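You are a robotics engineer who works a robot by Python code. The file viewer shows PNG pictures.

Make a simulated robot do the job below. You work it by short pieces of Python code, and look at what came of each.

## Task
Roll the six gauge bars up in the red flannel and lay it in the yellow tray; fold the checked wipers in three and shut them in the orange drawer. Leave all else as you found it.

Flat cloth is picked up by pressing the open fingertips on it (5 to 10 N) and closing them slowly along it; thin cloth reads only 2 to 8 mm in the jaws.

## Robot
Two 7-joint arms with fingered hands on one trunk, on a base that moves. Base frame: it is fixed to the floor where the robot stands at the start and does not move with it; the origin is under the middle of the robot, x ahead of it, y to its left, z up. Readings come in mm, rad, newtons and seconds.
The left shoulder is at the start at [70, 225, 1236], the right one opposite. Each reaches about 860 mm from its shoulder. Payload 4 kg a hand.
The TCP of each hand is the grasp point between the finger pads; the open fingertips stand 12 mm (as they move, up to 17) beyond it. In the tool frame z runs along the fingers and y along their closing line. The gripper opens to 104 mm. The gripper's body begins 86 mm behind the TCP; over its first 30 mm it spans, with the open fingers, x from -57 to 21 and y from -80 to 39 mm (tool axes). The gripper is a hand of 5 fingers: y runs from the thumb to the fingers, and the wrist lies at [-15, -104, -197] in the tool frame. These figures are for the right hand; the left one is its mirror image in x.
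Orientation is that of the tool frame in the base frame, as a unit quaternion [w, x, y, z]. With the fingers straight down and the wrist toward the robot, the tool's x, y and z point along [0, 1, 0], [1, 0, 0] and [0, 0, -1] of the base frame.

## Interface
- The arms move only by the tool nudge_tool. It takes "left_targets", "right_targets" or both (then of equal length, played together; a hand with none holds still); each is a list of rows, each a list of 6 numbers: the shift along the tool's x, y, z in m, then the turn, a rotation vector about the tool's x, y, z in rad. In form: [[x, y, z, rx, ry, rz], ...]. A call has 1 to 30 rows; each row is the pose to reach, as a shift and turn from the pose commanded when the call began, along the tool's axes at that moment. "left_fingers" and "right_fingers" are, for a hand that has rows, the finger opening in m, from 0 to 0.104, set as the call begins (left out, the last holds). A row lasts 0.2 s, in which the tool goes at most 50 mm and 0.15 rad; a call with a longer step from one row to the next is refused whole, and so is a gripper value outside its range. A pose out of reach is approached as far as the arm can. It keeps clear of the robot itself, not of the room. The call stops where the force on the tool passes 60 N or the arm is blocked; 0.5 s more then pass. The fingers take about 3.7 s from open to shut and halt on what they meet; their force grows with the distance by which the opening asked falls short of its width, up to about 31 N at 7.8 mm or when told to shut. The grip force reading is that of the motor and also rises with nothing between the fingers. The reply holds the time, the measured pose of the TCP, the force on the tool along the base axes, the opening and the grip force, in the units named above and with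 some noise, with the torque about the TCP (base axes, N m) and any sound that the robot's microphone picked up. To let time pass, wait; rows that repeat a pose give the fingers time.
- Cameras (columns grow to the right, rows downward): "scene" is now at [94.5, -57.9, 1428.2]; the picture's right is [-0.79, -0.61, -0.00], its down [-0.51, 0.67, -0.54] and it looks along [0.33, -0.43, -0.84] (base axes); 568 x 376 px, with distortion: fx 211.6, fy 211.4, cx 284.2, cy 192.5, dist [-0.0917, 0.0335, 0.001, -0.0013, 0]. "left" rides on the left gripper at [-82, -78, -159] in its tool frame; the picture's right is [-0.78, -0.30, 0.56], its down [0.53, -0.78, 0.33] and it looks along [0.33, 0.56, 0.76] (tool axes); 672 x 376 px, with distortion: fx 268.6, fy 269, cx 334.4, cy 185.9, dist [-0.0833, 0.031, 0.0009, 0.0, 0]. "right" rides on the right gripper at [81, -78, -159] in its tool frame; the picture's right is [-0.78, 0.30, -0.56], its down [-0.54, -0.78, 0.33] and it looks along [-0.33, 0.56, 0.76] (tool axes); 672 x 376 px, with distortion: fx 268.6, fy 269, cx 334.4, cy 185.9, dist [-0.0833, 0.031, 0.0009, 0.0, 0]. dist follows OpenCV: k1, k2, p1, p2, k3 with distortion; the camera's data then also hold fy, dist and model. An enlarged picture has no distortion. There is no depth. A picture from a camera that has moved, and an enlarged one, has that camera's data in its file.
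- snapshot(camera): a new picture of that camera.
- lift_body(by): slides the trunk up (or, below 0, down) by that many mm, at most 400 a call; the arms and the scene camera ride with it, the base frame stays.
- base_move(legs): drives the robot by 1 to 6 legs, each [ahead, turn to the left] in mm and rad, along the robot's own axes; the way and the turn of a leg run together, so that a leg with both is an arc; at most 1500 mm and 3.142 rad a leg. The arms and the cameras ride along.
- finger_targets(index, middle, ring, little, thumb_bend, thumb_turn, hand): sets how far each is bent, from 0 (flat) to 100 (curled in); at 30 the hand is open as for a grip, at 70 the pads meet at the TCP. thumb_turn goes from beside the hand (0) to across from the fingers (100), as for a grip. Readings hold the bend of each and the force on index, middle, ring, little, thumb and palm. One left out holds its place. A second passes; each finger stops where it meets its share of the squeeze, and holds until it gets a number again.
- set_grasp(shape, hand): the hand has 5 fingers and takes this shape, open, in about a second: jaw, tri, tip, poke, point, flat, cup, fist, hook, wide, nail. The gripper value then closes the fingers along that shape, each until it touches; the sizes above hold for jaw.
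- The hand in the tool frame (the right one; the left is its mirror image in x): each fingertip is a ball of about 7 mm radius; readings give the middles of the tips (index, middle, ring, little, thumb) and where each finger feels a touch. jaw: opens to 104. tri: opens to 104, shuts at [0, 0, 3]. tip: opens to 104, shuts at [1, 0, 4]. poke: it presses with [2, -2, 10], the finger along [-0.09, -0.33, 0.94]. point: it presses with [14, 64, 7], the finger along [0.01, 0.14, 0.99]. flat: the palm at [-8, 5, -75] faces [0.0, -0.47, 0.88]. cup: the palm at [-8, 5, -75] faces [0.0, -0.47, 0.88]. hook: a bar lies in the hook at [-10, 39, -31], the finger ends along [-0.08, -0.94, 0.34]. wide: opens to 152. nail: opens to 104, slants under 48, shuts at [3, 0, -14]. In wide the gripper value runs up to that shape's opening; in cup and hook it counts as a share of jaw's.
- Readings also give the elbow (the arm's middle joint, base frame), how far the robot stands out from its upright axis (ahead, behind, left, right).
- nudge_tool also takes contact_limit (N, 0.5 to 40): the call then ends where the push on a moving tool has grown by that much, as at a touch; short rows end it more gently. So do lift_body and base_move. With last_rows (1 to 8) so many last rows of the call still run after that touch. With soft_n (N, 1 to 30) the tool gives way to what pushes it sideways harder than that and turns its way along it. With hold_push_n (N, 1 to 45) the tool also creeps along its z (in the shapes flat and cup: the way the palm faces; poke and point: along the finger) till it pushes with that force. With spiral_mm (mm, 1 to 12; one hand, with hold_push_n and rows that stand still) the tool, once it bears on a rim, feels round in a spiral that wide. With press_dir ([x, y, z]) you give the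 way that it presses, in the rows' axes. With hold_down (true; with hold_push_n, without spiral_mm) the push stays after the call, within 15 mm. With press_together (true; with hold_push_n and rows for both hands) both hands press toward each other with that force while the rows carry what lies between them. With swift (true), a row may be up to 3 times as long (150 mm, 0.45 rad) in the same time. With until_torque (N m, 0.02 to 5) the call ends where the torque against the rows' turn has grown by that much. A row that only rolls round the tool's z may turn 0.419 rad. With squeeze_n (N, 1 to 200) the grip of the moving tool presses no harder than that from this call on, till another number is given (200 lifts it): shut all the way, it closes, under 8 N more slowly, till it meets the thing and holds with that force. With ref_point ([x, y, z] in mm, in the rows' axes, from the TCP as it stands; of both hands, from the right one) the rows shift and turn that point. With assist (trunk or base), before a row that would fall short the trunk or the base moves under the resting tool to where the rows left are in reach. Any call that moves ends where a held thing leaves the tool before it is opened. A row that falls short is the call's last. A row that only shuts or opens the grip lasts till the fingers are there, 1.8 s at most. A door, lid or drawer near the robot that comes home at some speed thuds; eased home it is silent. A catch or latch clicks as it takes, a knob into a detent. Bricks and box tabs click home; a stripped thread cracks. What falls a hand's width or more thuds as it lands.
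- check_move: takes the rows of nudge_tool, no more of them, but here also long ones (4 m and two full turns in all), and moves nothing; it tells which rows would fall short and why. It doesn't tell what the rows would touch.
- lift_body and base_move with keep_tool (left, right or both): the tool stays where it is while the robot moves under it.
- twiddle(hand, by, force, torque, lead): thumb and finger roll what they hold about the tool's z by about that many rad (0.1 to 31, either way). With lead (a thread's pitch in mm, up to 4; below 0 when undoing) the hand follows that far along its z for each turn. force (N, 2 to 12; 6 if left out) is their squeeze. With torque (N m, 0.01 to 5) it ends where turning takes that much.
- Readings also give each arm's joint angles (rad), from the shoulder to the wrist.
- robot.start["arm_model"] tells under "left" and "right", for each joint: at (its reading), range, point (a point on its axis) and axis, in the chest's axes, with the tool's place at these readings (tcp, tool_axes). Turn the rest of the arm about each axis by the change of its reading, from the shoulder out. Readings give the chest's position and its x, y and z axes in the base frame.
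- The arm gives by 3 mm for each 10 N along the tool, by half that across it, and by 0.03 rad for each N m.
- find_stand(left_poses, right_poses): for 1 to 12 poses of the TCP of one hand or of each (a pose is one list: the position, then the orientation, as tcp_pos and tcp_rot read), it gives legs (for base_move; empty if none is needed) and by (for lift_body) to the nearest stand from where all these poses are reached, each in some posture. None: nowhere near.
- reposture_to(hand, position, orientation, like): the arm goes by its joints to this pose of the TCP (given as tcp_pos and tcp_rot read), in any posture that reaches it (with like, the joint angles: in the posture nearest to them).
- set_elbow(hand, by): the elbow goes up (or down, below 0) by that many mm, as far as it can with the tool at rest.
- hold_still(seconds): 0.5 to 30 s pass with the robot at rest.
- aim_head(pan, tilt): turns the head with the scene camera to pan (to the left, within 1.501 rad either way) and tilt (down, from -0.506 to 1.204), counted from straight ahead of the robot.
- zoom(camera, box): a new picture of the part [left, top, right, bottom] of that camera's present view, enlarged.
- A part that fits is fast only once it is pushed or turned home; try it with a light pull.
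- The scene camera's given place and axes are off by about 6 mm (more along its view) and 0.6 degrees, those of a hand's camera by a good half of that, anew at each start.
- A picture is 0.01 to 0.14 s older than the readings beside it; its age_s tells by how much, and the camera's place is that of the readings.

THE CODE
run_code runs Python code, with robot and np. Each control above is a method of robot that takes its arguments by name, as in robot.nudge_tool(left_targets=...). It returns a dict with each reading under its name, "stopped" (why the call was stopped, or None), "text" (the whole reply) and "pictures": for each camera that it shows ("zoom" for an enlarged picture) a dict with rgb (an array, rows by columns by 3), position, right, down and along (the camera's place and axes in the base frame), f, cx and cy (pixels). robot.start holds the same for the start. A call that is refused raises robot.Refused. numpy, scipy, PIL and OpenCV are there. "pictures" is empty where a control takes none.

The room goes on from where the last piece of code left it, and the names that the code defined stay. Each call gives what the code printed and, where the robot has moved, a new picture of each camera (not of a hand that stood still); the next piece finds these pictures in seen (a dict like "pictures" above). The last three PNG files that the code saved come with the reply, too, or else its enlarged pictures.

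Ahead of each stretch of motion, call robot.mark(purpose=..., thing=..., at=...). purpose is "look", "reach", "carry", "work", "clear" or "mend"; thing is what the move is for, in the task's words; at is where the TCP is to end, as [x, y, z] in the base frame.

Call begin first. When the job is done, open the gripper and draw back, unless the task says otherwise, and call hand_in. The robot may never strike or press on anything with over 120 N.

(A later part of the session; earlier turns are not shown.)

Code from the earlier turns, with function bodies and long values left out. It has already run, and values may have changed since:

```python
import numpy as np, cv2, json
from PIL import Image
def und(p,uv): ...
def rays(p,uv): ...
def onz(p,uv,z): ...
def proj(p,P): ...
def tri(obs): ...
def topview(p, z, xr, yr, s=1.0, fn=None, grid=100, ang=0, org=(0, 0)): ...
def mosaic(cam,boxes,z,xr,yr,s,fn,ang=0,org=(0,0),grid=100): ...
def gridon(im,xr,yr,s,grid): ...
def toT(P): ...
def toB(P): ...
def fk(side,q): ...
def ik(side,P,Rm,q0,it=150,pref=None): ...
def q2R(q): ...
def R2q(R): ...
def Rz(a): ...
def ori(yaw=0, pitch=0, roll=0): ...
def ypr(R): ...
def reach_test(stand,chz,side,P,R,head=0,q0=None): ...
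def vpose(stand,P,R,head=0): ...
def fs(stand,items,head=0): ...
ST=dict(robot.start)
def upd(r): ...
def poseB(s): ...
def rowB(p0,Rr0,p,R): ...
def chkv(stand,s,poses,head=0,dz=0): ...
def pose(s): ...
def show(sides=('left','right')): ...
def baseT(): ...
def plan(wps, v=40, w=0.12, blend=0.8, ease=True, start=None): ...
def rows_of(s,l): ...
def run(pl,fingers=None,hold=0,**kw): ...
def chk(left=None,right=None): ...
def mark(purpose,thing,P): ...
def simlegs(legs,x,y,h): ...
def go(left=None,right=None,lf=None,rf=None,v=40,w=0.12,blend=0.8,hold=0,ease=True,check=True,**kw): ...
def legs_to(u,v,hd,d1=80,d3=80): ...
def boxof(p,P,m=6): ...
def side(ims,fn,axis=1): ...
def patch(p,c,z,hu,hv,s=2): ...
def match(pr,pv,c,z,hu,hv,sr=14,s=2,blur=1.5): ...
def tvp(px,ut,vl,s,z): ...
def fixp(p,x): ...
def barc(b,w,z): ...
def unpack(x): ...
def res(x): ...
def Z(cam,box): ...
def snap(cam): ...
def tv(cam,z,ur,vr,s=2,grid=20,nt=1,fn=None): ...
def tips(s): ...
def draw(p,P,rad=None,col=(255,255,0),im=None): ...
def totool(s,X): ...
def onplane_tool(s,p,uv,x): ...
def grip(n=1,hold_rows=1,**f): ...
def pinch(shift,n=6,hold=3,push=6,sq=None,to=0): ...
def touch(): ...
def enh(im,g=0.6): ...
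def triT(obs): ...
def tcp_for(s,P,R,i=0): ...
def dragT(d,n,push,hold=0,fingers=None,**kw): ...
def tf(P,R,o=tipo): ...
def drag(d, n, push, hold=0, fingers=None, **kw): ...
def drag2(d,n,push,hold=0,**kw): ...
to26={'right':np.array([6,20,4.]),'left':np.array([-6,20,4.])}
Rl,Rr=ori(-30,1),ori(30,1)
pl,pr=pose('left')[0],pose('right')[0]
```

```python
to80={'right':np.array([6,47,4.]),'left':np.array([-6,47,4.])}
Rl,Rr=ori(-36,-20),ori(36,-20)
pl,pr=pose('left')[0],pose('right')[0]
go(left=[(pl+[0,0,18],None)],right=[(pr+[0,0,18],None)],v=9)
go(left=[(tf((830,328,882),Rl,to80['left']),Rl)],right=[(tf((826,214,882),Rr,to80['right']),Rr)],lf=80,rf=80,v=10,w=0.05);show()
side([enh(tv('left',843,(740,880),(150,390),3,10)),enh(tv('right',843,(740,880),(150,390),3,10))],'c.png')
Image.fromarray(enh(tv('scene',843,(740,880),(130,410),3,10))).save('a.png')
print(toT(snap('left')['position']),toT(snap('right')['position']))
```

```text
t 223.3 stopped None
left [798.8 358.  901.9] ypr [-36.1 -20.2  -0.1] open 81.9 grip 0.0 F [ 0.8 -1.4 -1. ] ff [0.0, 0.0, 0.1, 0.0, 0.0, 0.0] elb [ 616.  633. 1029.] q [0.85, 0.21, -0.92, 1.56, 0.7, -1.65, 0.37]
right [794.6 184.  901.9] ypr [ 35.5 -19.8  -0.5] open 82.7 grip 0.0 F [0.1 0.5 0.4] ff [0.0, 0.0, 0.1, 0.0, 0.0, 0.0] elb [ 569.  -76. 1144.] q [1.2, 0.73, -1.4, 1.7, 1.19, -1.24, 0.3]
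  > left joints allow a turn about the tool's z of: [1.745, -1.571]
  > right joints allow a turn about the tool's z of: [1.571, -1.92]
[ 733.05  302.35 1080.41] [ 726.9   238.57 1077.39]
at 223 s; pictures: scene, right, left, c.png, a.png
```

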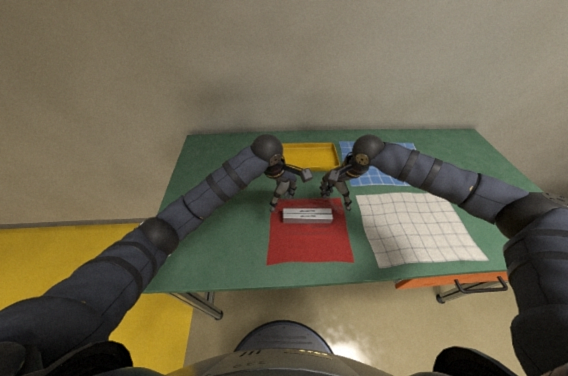

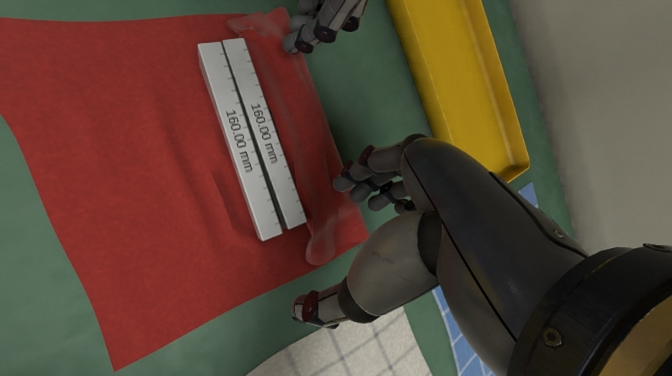

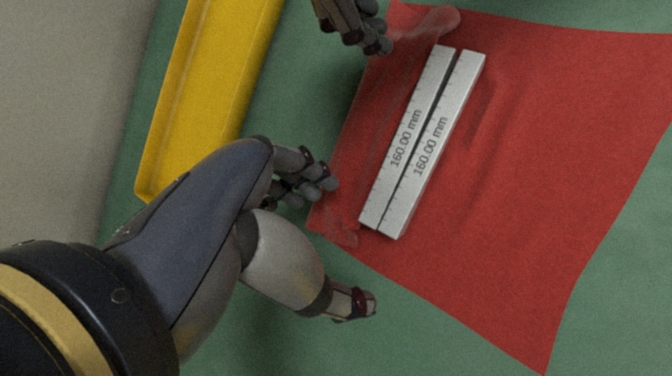

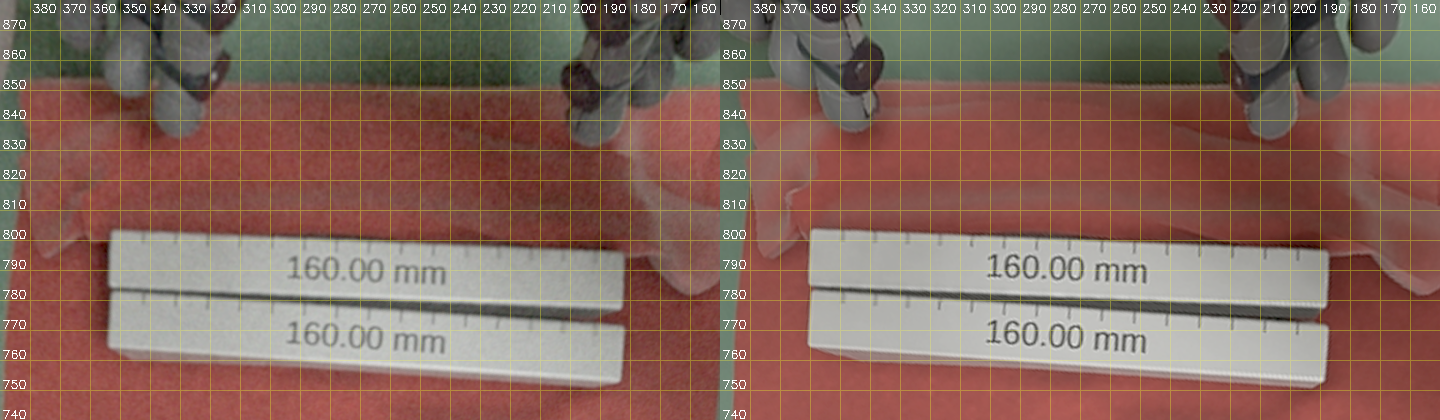

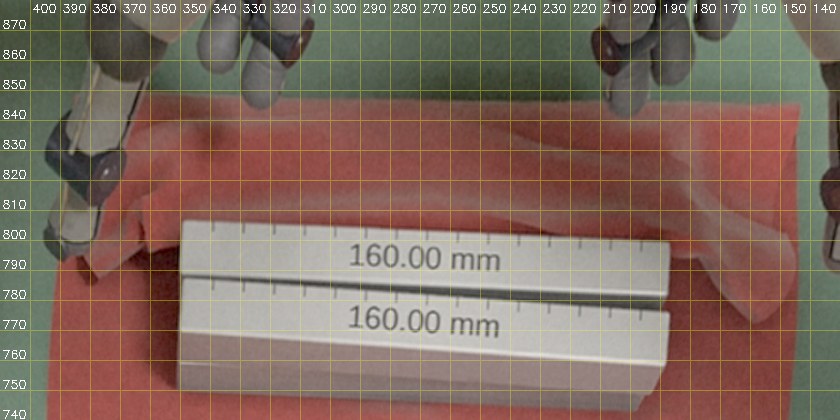

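```python
mark('mend','far end of the red flannel',tf((930,330,829),Rl,to80['left']))
go(left=[(tf((826,326,853),Rl,to80['left']),Rl)],right=[(tf((820,217,853),Rr,to80['right']),Rr)],v=9)
grip(n=6,left=80,right=80,hold_push_n=3);show();print(tips('left')[[0,1,4]],tips('right')[[0,1,4]])
drag2({'left':(30,0,0),'right':(30,0,0)},12,3,hold=3);show();print(tips('left')[[0,1,4]],tips('right')[[0,1,4]])
side([enh(tv('left',835,(740,900),(150,390),3,10)),enh(tv('right',835,(740,900),(150,390),3,10))],'c.png')
```

```text
t 226.3 stopped None
left [793.8 357.4 866.4] ypr [-35.9 -19.8   0.5] open 80.0 grip 0.1 F [ 1.5 -1.2  2.4] ff [0.0, 0.1, 0.0, 0.0, 0.1, 0.1] elb [ 604.  635. 1015.] q [0.8, 0.22, -0.95, 1.55, 0.65, -1.57, 0.36]
right [786.8 186.2 866.8] ypr [ 36.4 -19.7   0.3] open 82.7 grip 0.1 F [ 0.5 -0.1  0.7] ff [0.0, 0.0, 0.1, 0.0, 0.2, 0.0] elb [ 564.  -73. 1127.] q [1.13, 0.73, -1.42, 1.68, 1.15, -1.17, 0.28]
  > left joints allow a turn about the tool's z of: [1.745, -1.047]
  > right joints allow a turn about the tool's z of: [1.571, -1.92]
[[824.35 328.2  846.92]
 [835.03 341.34 846.62]
 [756.43 385.17 880.29]] [[817.63 216.81 847.4 ]
 [827.74 202.4  847.45]
 [750.21 158.73 880.22]]
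t 229.8 stopped None
left [823.5 357.7 855.8] ypr [-35.8 -20.1   0.5] open 81.1 grip 0.0 F [ 0.8 -1.   0.2] ff [0.1, 0.1, 0.1, 0.1, 0.0, 0.0] elb [ 612.  623. 1023.] q [0.83, 0.18, -0.94, 1.4, 0.66, -1.51, 0.29]
right [816.9 185.7 861. ] ypr [ 36.3 -19.9   0.3] open 82.3 grip 0.1 F [ 0.9 -0.4  0.4] ff [0.0, 0.1, 0.1, 0.0, 0.1, 0.0] elb [ 577.  -57. 1124.] q [1.14, 0.66, -1.41, 1.54, 1.18, -1.16, 0.2]
  > left joints allow a turn about the tool's z of: [1.396, -1.571]
  > right joints allow a turn about the tool's z of: [1.571, -1.571]
[[855.25 327.74 835.8 ]
 [865.56 340.89 836.45]
 [786.17 385.38 869.9 ]] [[847.74 216.31 841.47]
 [857.82 201.88 841.52]
 [780.32 158.37 874.55]]
at 230 s; pictures: scene, right, left, c.png
```

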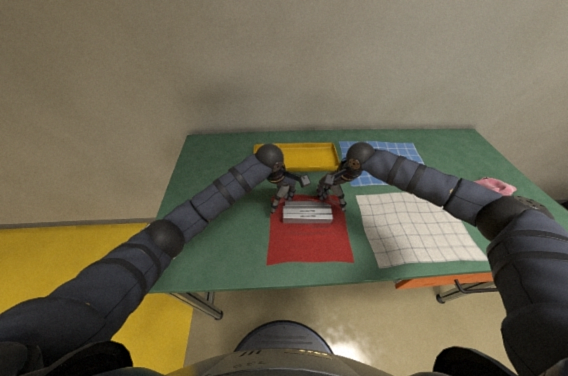

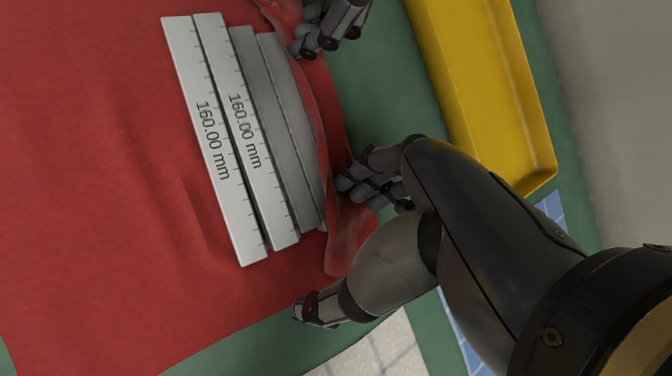

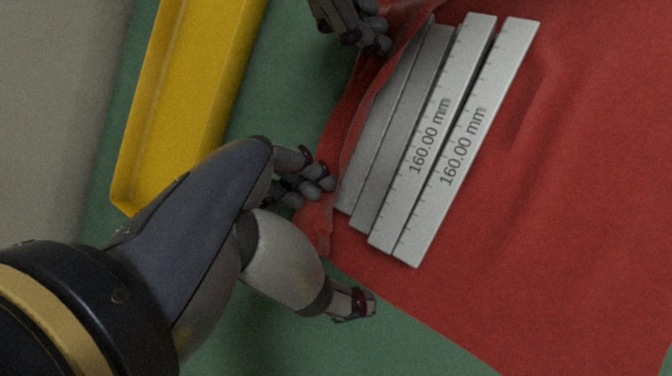

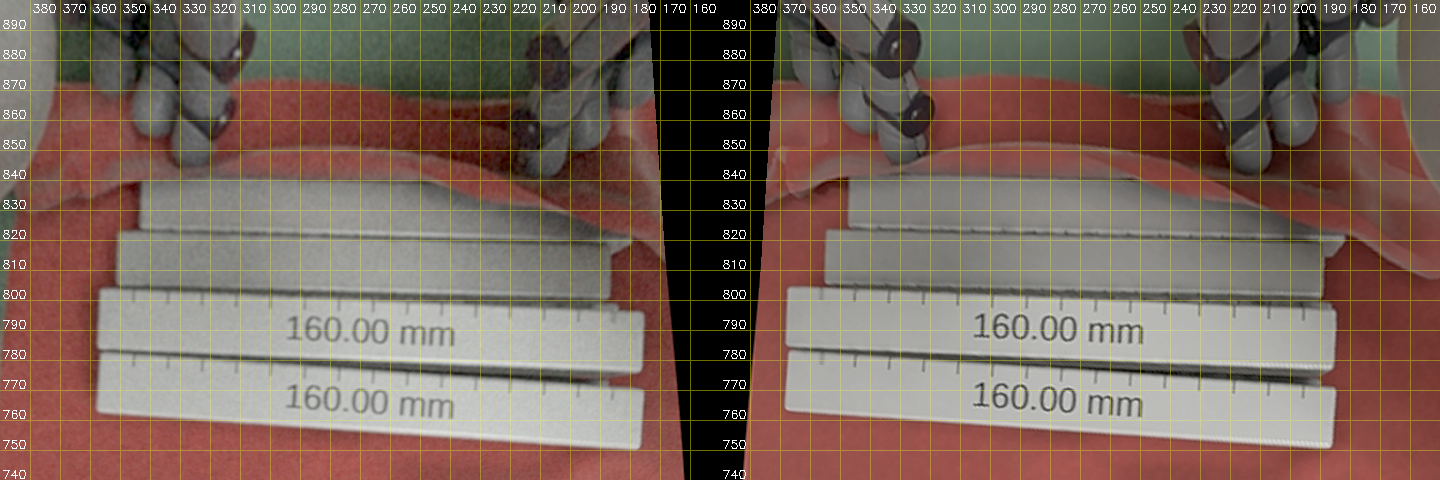

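```python
go(left=[(tf((859,328,832),Rl,to80['left']),Rl)],right=[(tf((855,215,832),Rr,to80['right']),Rr)],v=8)
grip(n=4,left=80,right=80,hold_push_n=3);print(tips('left')[0],tips('right')[0],ST['left_force'],ST['right_force'])
drag2({'left':(70,6,0),'right':(74,-6,0)},12,3);show();print(tips('left')[[0,1,4]],tips('right')[[0,1,4]])
side([enh(tv('left',826,(780,1000),(130,410),2.4,20)),enh(tv('right',826,(780,1000),(130,410),2.4,20))],'c.png')
Image.fromarray(enh(tv('scene',824,(580,1000),(110,430),2,20))).save('a.png')
```

```text
[858.15 328.93 829.01] [852.99 214.73 828.81] [0.6, -1.2, 1.3] [1.1, 1.1, 3.2]
t 235.1 stopped None
left [895.6 363.8 848.1] ypr [-36.4 -19.6  -0.4] open 80.7 grip 0.2 F [ 1.3 -2.9  3.1] ff [0.1, 0.1, 0.0, 0.0, 0.0, 0.1] elb [ 638.  590. 1054.] q [0.96, 0.08, -0.9, 1.01, 0.72, -1.36, 0.09]
right [895.1 178.1 847.6] ypr [ 36.3 -19.9  -0. ] open 81.5 grip 0.1 F [-0.1 -0.   2. ] ff [0.0, 1.6, 0.0, 0.0, 0.0, 0.1] elb [ 612.   -2. 1119.] q [1.17, 0.47, -1.36, 1.1, 1.26, -1.13, -0.07]
  > left joints allow a turn about the tool's z of: [0.698, -1.396]
  > right joints allow a turn about the tool's z of: [1.92, -0.698]
[[927.47 334.08 828.88]
 [936.7  347.01 828.22]
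 [858.45 391.87 861.85]] [[925.88 208.66 828.02]
 [936.   194.26 828.16]
 [858.5  150.72 861.17]]
at 235 s; pictures: scene, right, left, c.png, a.png
```

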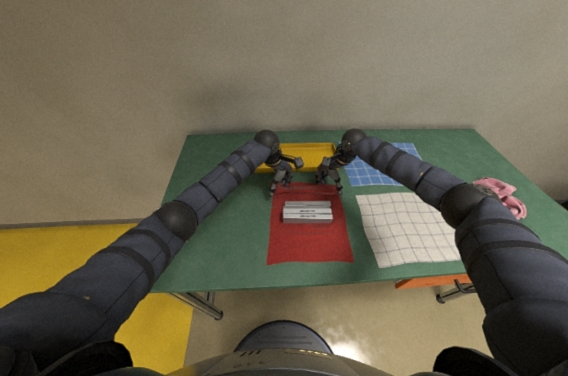

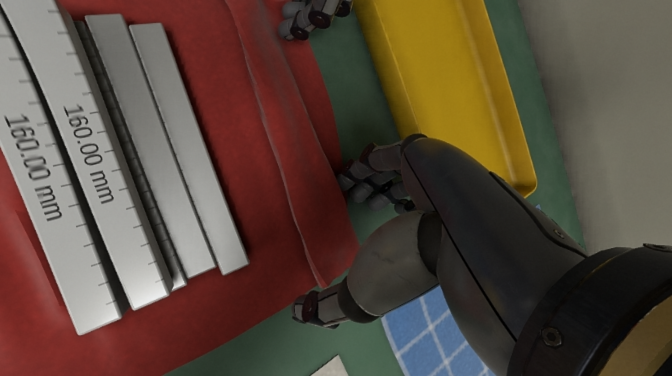

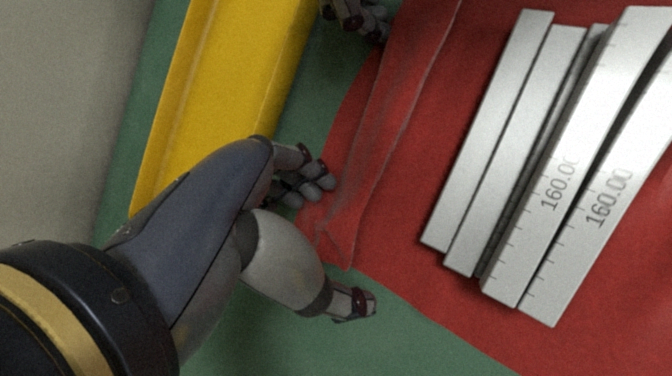

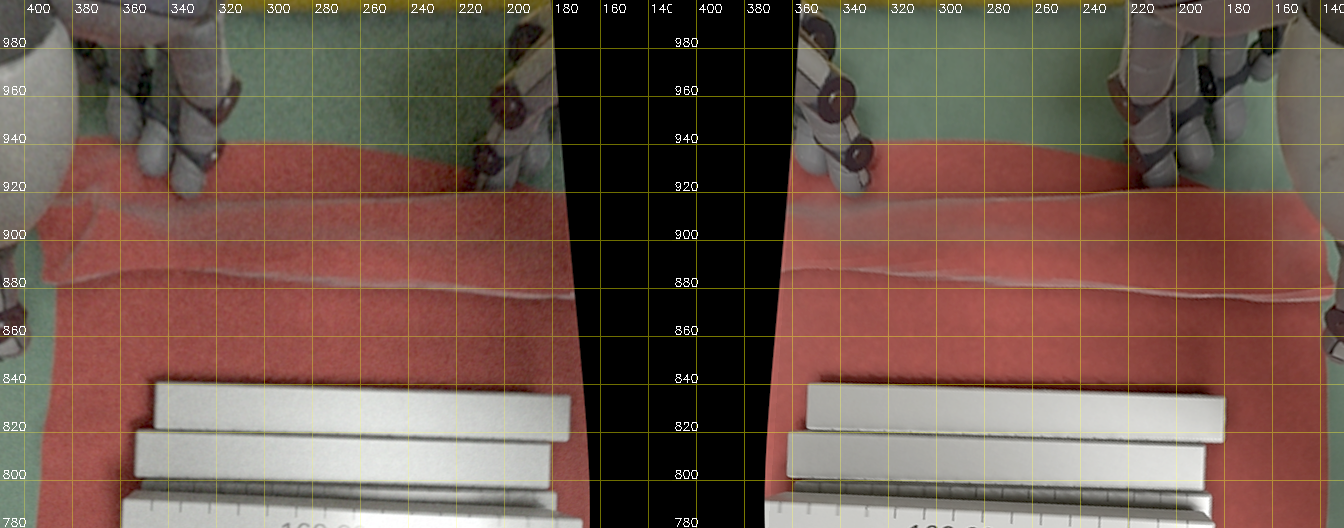

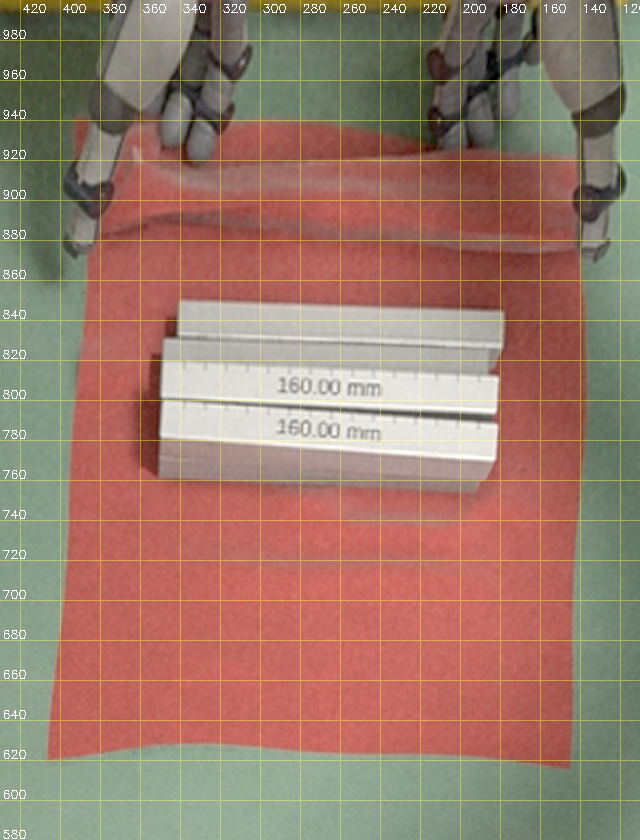

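```python
mark('work','six gauge bars on the red flannel',tf((826,330,832),Rl,to80['left']))
Lw=[(927,334,852),(868,330,852),(856,330,833),(827,330,833)];Rw=[(926,209,852),(864,213,852),(852,213,833),(824,213,833)]
go(left=[(tf(p,Rl,to80['left']),Rl) for p in Lw],right=[(tf(p,Rr,to80['right']),Rr) for p in Rw],v=[10,25,10,6],blend=0.6);show();print(tips('left')[0],tips('right')[0])
Image.fromarray(enh(tv('scene',840,(580,1000),(110,430),2,20))).save('a.png')
side([enh(tv('left',840,(720,860),(150,390),3,10)),enh(tv('right',840,(720,860),(150,390),3,10))],'c.png')
```

```text
t 238.2 stopped None
left [796.3 360.9 850.6] ypr [-35.9 -20.3   0.3] open 81.5 grip 0.2 F [ 0.4 -0.5  0.1] ff [0.7, 0.0, 0.0, 0.1, 0.2, 0.0] elb [ 599.  634. 1009.] q [0.77, 0.21, -0.94, 1.51, 0.63, -1.55, 0.34]
right [793.4 183.2 851.5] ypr [ 35.7 -20.3   0.2] open 82.3 grip 0.2 F [ 1.  -1.3 -1.2] ff [0.8, 0.0, 0.0, 0.0, 0.1, 0.0] elb [ 565.  -68. 1117.] q [1.1, 0.7, -1.4, 1.63, 1.13, -1.17, 0.26]
  > left joints allow a turn about the tool's z of: [1.571, -1.571]
  > right joints allow a turn about the tool's z of: [1.571, -1.92]
[827.54 331.19 830.36] [824.4  213.31 831.66]
at 238 s; pictures: scene, right, left, a.png, c.png
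```

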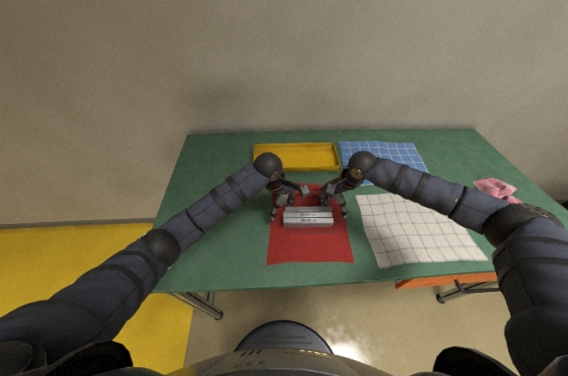

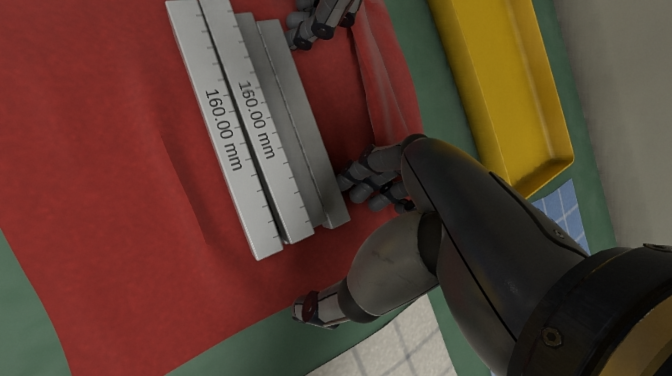

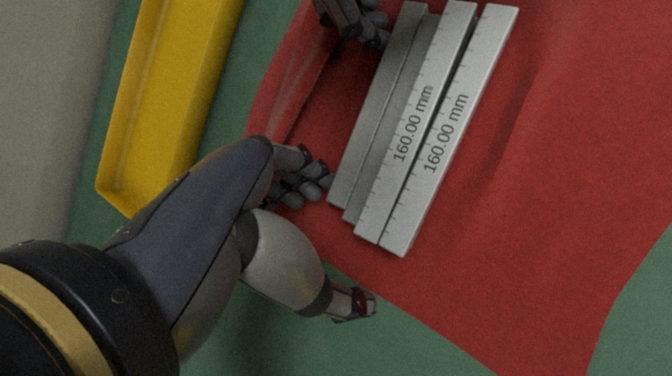

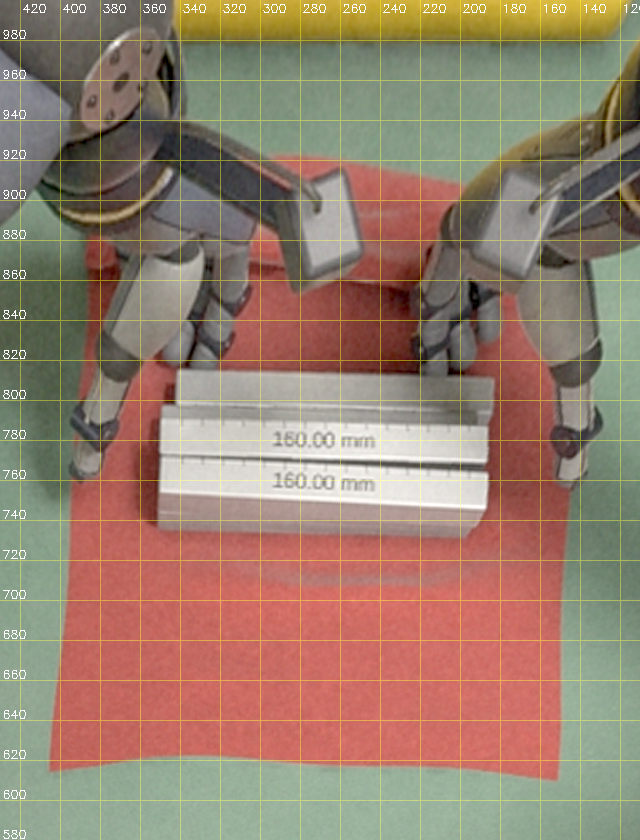

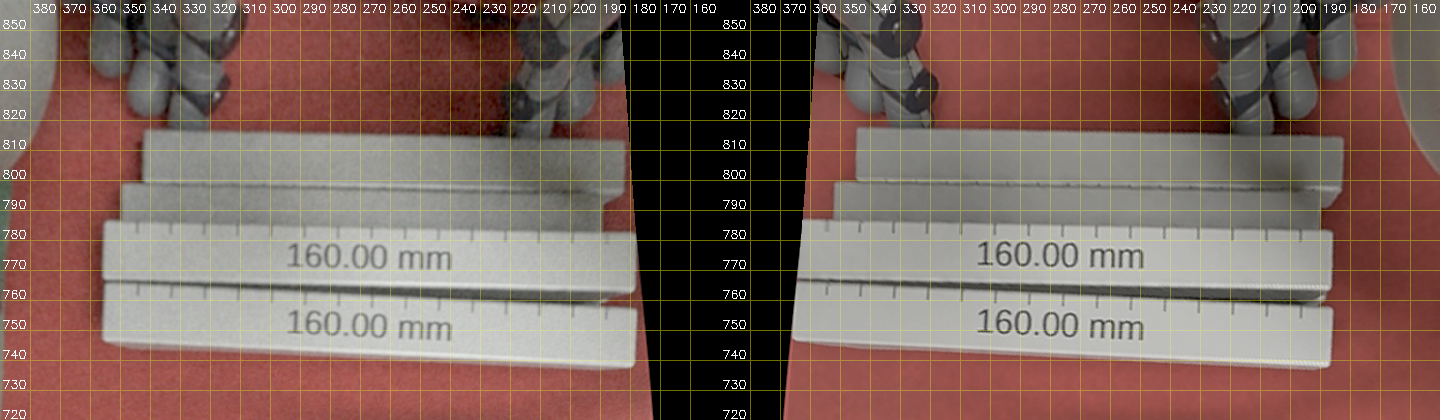

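```python
Rl,Rr=ori(-85,0.5),ori(85,0.5)
PL,PR=np.array([633,371,850.]),np.array([628,176,850.])
L=[((800,362,890),None),((730,385,895),ori(-60,-8)),(PL+[0,0,15],Rl),(PL,Rl)]
Rw=[((797,182,890),None),((725,160,895),ori(60,-8)),(PR+[0,0,15],Rr),(PR,Rr)]
chk(L,Rw)
mark('reach','near edge of the red flannel',PL-[0,0,17])
go(L,Rw,lf=20,rf=20,v=[20,35,35,12]);show();print(tips('left')[[0,1,4]],tips('right')[[0,1,4]])
side([enh(tv('left',823,(580,720),(270,430),4,10)),enh(tv('right',823,(580,720),(115,275),4,10))],'c.png')
```

```text
chk: every row is in reach
t 241.2 stopped None
left [632.8 370.2 850.4] ypr [-84.9   0.5   0.2] open 21.1 grip 0.1 F [ 0.8  1.  -0.9] ff [0.0, 0.0, 0.0, 0.0, 0.0, 0.1] elb [510. 755. 988.] q [0.48, 0.59, -0.99, 2.1, 0.94, -1.18, -0.32]
right [627.4 175.9 850.4] ypr [85.   0.2  0.1] open 18.7 grip 0.0 F [-0.5  0.1  0.5] ff [0.0, 0.0, 0.1, 0.0, 0.0, 0.0] elb [ 441. -157. 1138.] q [0.87, 1.15, -1.4, 2.09, 1.55, -0.79, -0.8]
  > left joints allow a turn about the tool's z of: [3.491, -2.094]
  > right joints allow a turn about the tool's z of: [2.094, -3.491]
[[628.02 352.64 846.44]
 [645.47 352.88 846.51]
 [631.48 388.39 847.63]] [[623.03 193.59 845.97]
 [640.52 191.65 846.05]
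 [626.29 157.56 846.93]]
at 241 s; pictures: scene, right, left, c.png
```

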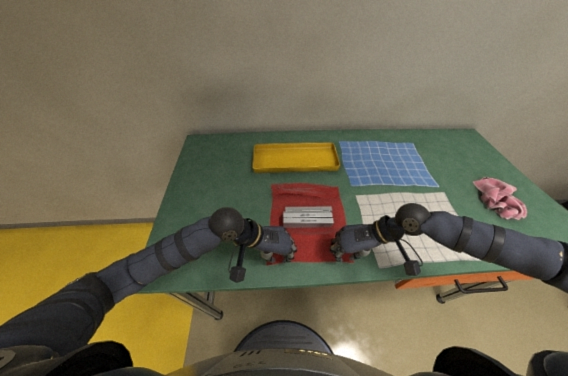

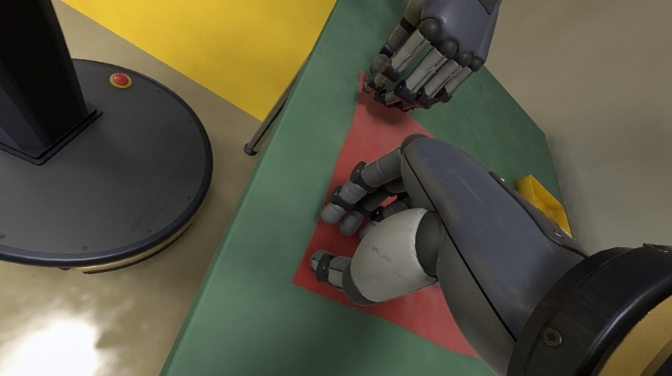

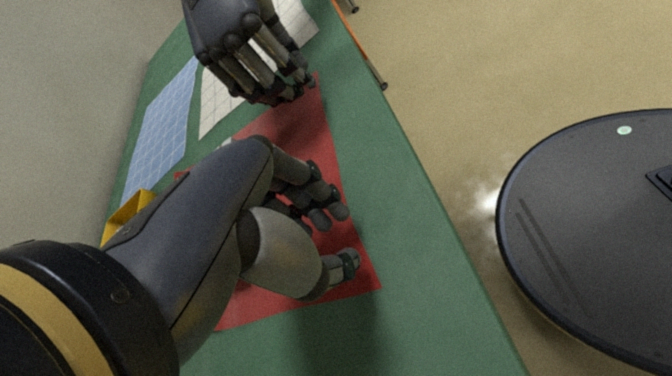

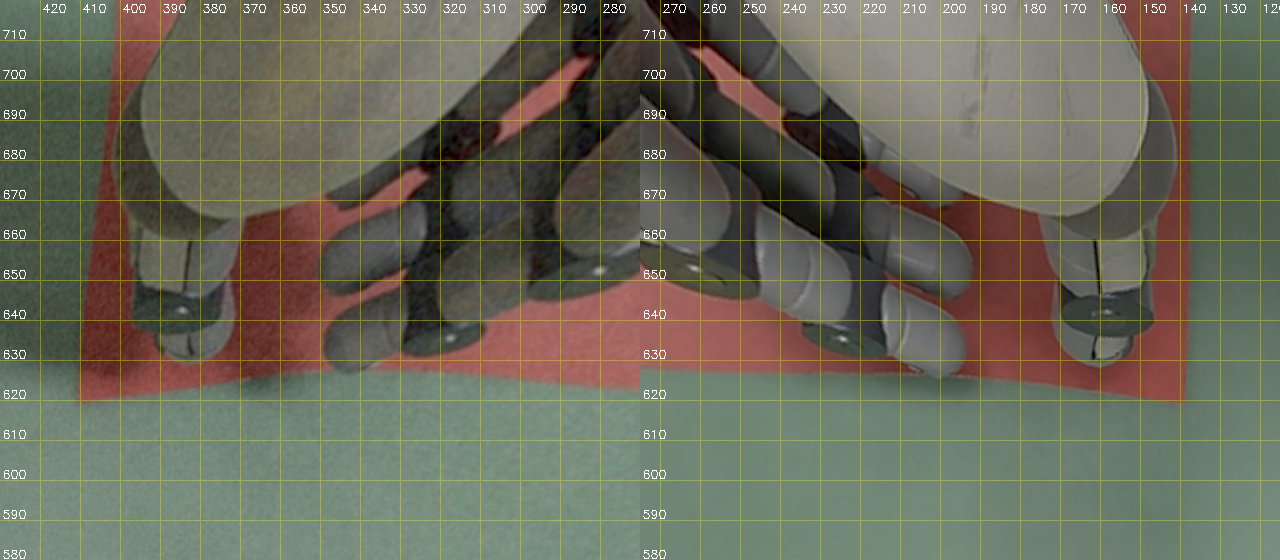

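```python
go(left=[((635.3,370.5,835),None)],right=[((629.5,176,835),None)],v=8)
mark('work','near edge of the red flannel',(635,360,833))
grip(n=5,left=20,right=20,hold_push_n=7);show();print(tips('left')[[0,1,4]],tips('right')[[0,1,4]])
pinch({'left':9,'right':9},n=4,hold=2,push=7,sq=20)
pl,pr=pose('left')[0],pose('right')[0]
go(left=[(pl+[3,0,16],None),(pl+[12,0,36],None)],right=[(pr+[3,0,16],None),(pr+[12,0,36],None)],v=10);show()
side([enh(Z('right',[260,170,400,300])['rgb']),enh(Z('left',[272,170,412,300])['rgb'])],'b.png')
Image.fromarray(enh(Z('scene',[255,205,365,275])['rgb'])).save('a.png')
```

```text
t 243.6 stopped None
left [635.1 370.9 832.9] ypr [-84.9   0.4   0.3] open 18.7 grip 0.1 F [0.1 2.  8.5] ff [0.0, 0.0, 0.0, 0.1, 1.5, 0.0] elb [505. 753. 985.] q [0.46, 0.59, -1.0, 2.05, 0.92, -1.14, -0.35]
right [630.4 176.5 832.3] ypr [84.9  0.1 -0.1] open 20.3 grip 0.1 F [ 0.7 -1.2  7. ] ff [0.1, 0.0, 0.0, 0.0, 0.1, 0.0] elb [ 445. -152. 1129.] q [0.84, 1.12, -1.41, 2.04, 1.54, -0.76, -0.83]
  > left joints allow a turn about the tool's z of: [3.491, -2.094]
  > right joints allow a turn about the tool's z of: [2.269, -3.491]
[[630.35 353.34 828.89]
 [647.82 355.49 829.58]
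 [633.8  389.09 830.17]] [[626.1  194.15 827.83]
 [643.59 192.18 827.96]
 [629.34 158.72 829.26]]
t 247.3 stopped None
left [648.8 362.3 864.8] ypr [-84.9   0.5   0.1] open 0.0 grip 19.7 F [ 0.  -0.3 -0.4] ff [0.0, 0.1, 0.0, 0.1, 0.1, 0.0] elb [525. 744. 991.] q [0.53, 0.55, -0.98, 2.07, 0.97, -1.22, -0.31]
right [643.2 185.4 866.3] ypr [84.9  0.2  0.1] open 0.0 grip 19.7 F [-0.5  0.9 -1.2] ff [0.0, 0.0, 0.0, 0.0, 0.1, 0.0] elb [ 454. -151. 1136.] q [0.9, 1.11, -1.36, 2.08, 1.56, -0.84, -0.76]
  > left joints allow a turn about the tool's z of: [3.316, -2.094]
  > right joints allow a turn about the tool's z of: [2.094, -3.142]
at 248 s; pictures: scene, right, left, b.png, a.png
```

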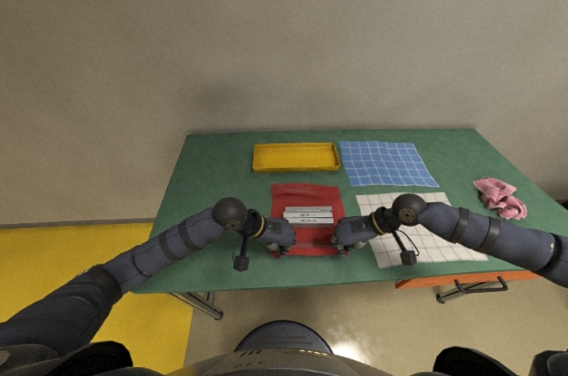

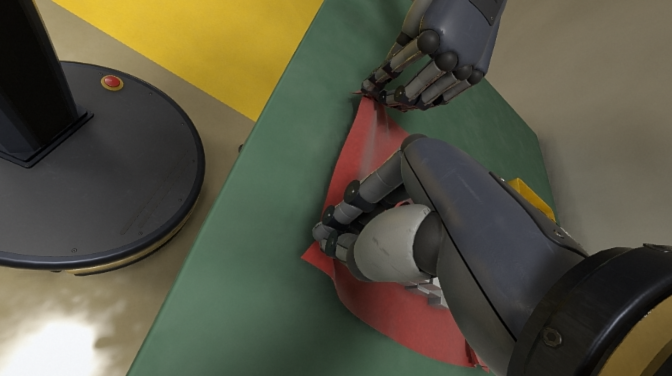

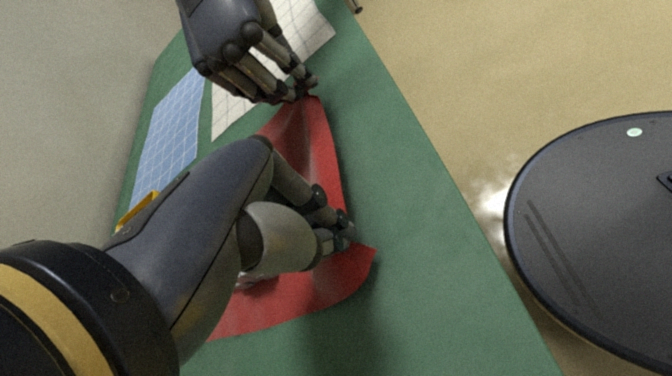

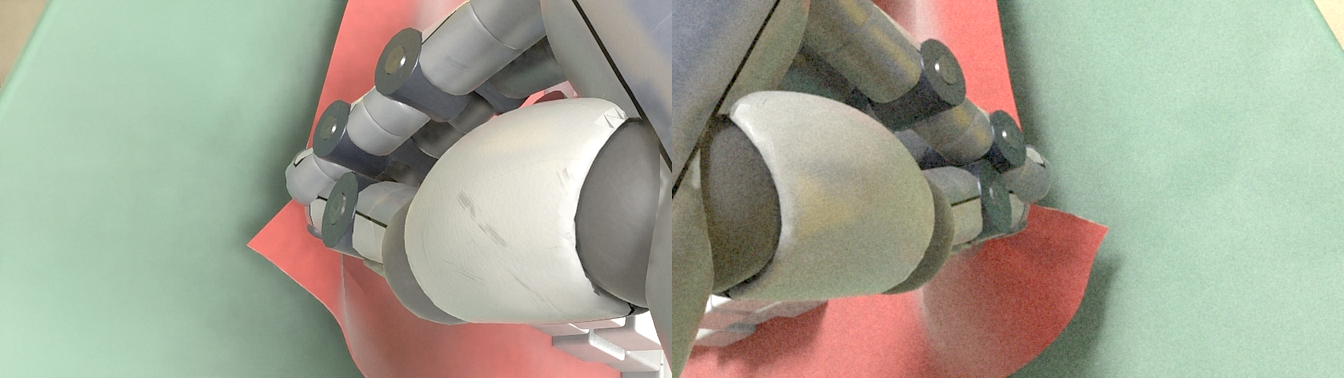

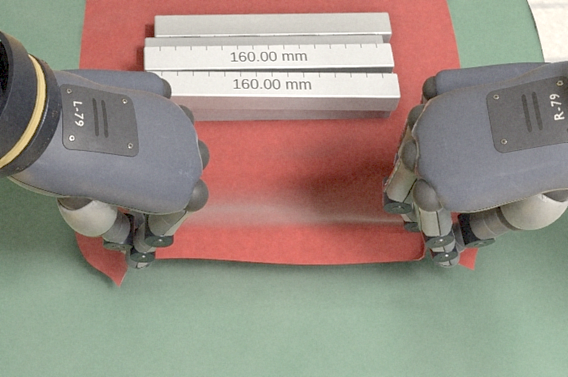

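```python
W=[((675,898),8),((715,922),18),((755,922),28),((790,895),36),((808,866),40)]
def flipw(W,yaw,vl,vr):
    L=[((u,vl,z),ori(-yaw,0,-r)) for (u,z),r in W];Rw=[((u-3,vr,z),ori(yaw,0,r)) for (u,z),r in W];return L,Rw
L,Rw=flipw(W,82,361,186)
chk(L,Rw)
mark('work','near edge of the red flannel over the bars',(808,361,866))
go(L,Rw,v=[22,22,22,18,12],w=0.09);show();print(tips('left'),tips('right'))
Image.fromarray(enh(Z('scene',[255,175,365,245])['rgb'])).save('a.png')
side([enh(Z('right',[200,30,450,330])['rgb']),enh(Z('left',[222,30,472,330])['rgb'])],'b.png')
```

```text
chk: every row is in reach
t 251.4 stopped None
left [807.1 360.5 866.6] ypr [-81.8   0.2 -39.9] open 0.0 grip 19.2 F [ 0.2  0.2 -0.8] ff [0.0, 0.1, 0.0, 0.1, 0.0, 0.1] elb [ 644.  594. 1064.] q [0.99, 0.09, -0.82, 0.63, 1.61, -1.61, -0.82]
right [804.3 186.1 866.2] ypr [82.4  0.3 39.8] open 0.0 grip 19.8 F [ 1.2 -0.1 -1.1] ff [0.0, 0.0, 0.0, 0.1, 0.1, 0.0] elb [ 633.   63. 1109.] q [1.16, 0.26, -1.32, 0.38, 2.07, -1.74, -1.19]
  > left joints allow a turn about the tool's z of: [0.175, -2.618]
  > right joints allow a turn about the tool's z of: [2.967, 0.0]
[[800.28 359.22 867.54]
 [813.21 362.26 856.09]
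 [829.2  363.74 849.08]
 [847.07 363.9  848.76]
 [807.25 363.04 862.1 ]] [[796.7  187.   868.69]
 [810.13 191.53 854.76]
 [825.97 182.99 847.75]
 [844.04 181.99 848.48]
 [805.85 186.92 863.35]]
at 252 s; pictures: scene, right, left, a.png, b.png
```

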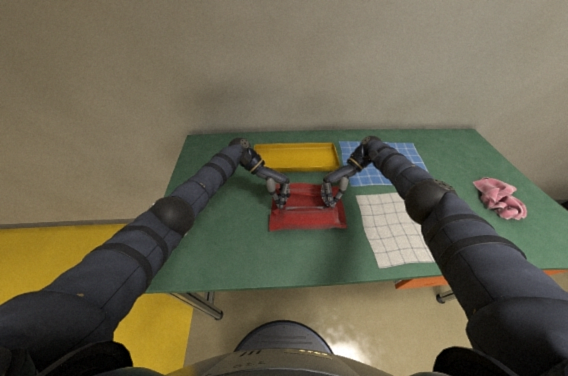

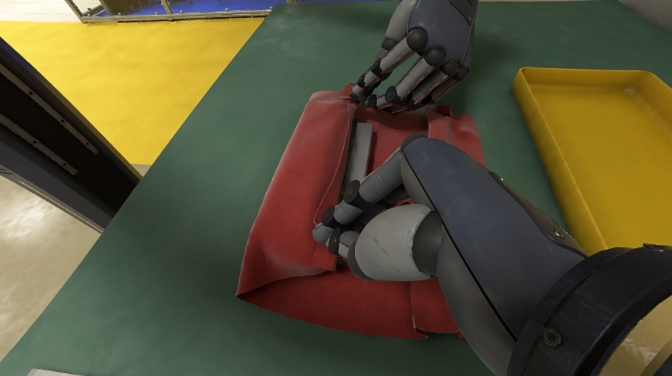

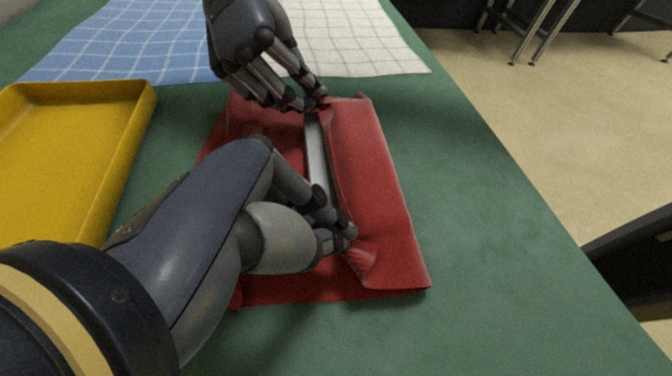

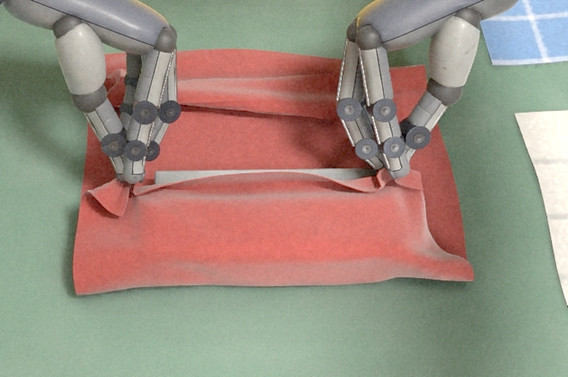

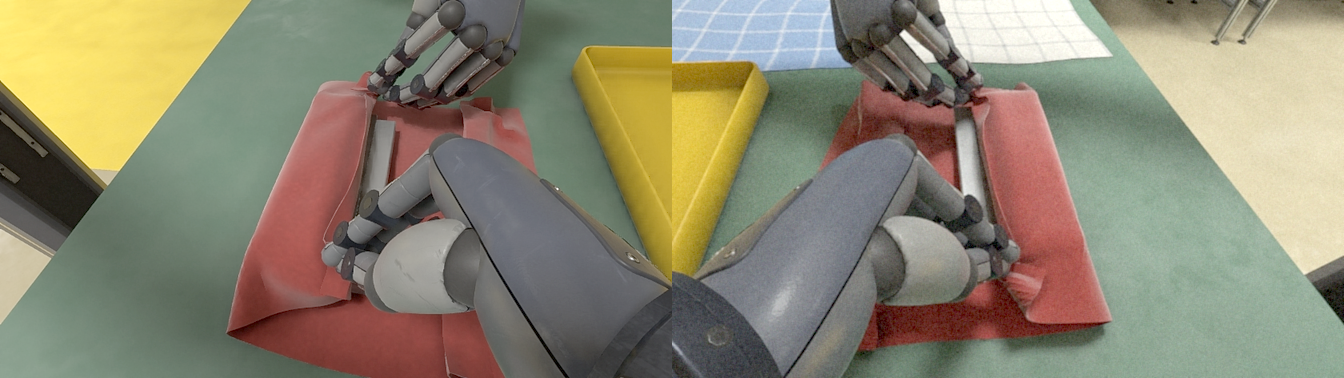

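```python
side([enh(tv('scene',840,(690,890),(130,420),2.4,10)),enh(tv('right',840,(690,890),(130,420),2.4,10))],'c.png')
print(toT(snap('right')['position']))
chk([((822,361,858),ori(-78,0,-32))],[((819,186,858),ori(78,0,32))])
```

```text
[ 830.95   99.9  1039.79]
chk: every row is in reach
at 254 s; pictures: scene, c.png
```

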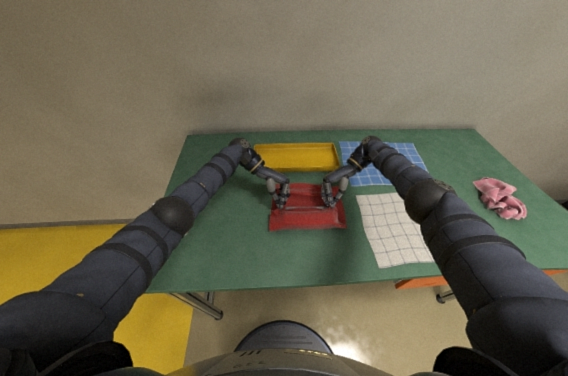

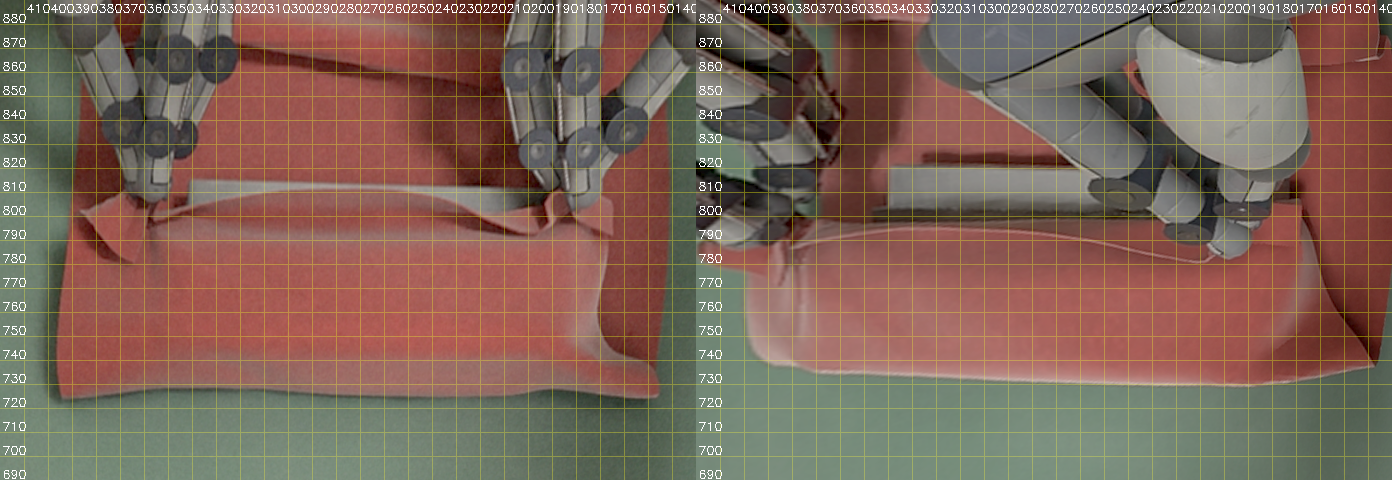

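```python
go([((821,361,857),ori(-78,0,-32))],[((818,186,857),ori(78,0,32))],v=8);show()
mark('clear','inner end of the red flannel',(870,365,885))
grip(left=20,right=20)
go([((842,361,858),ori(-78,0,-24)),((875,365,885),ori(-80,0,-5))],[((839,186,858),ori(78,0,24)),((872,182,885),ori(80,0,5))],v=[10,20]);show()
Image.fromarray(enh(Z('scene',[255,175,365,245])['rgb'])).save('a.png')
side([enh(tv('scene',830,(690,1000),(120,420),2.2,20)),enh(tv('right',830,(690,1000),(120,420),2.2,20))],'c.png')
```

```text
t 255.1 stopped None
left [821.5 361.2 856.4] ypr [-78.1   0.1 -32.1] open 0.0 grip 19.7 F [-0.2 -0.8 -1.5] ff [0.0, 0.0, 0.0, 0.1, 0.0, 0.0] elb [ 634.  616. 1051.] q [0.93, 0.16, -0.82, 0.8, 1.54, -1.48, -0.77]
right [818.3 185.6 856.3] ypr [77.7  0.1 32. ] open 0.0 grip 20.4 F [ 0.2 -0.1  0.3] ff [0.0, 0.0, 0.0, 0.0, 0.1, 0.1] elb [ 615.   19. 1104.] q [1.12, 0.4, -1.29, 0.66, 2.04, -1.53, -1.1]
  > left joints allow a turn about the tool's z of: [0.175, -2.618]
  > right joints allow a turn about the tool's z of: [3.142, -0.175]
t 258.1 stopped None
left [875.3 365.2 885. ] ypr [-79.8   0.   -5.1] open 19.9 grip 0.1 F [ 0.1  0.1 -0.3] ff [0.0, 0.0, 0.0, 0.0, 0.0, 0.0] elb [ 632.  649. 1057.] q [0.94, 0.26, -0.87, 1.13, 1.31, -1.27, -0.76]
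right [871.9 181.5 884.9] ypr [79.9 -0.4  5.2] open 19.1 grip 0.0 F [-1.5 -0.3 -0.2] ff [0.0, 0.1, 0.0, 0.0, 0.1, 0.0] elb [ 597.  -32. 1127.] q [1.17, 0.57, -1.31, 1.05, 1.87, -1.19, -1.11]
  > left joints allow a turn about the tool's z of: [0.698, -2.967]
  > right joints allow a turn about the tool's z of: [3.665, -0.698]
at 258 s; pictures: scene, right, left, a.png, c.png
```

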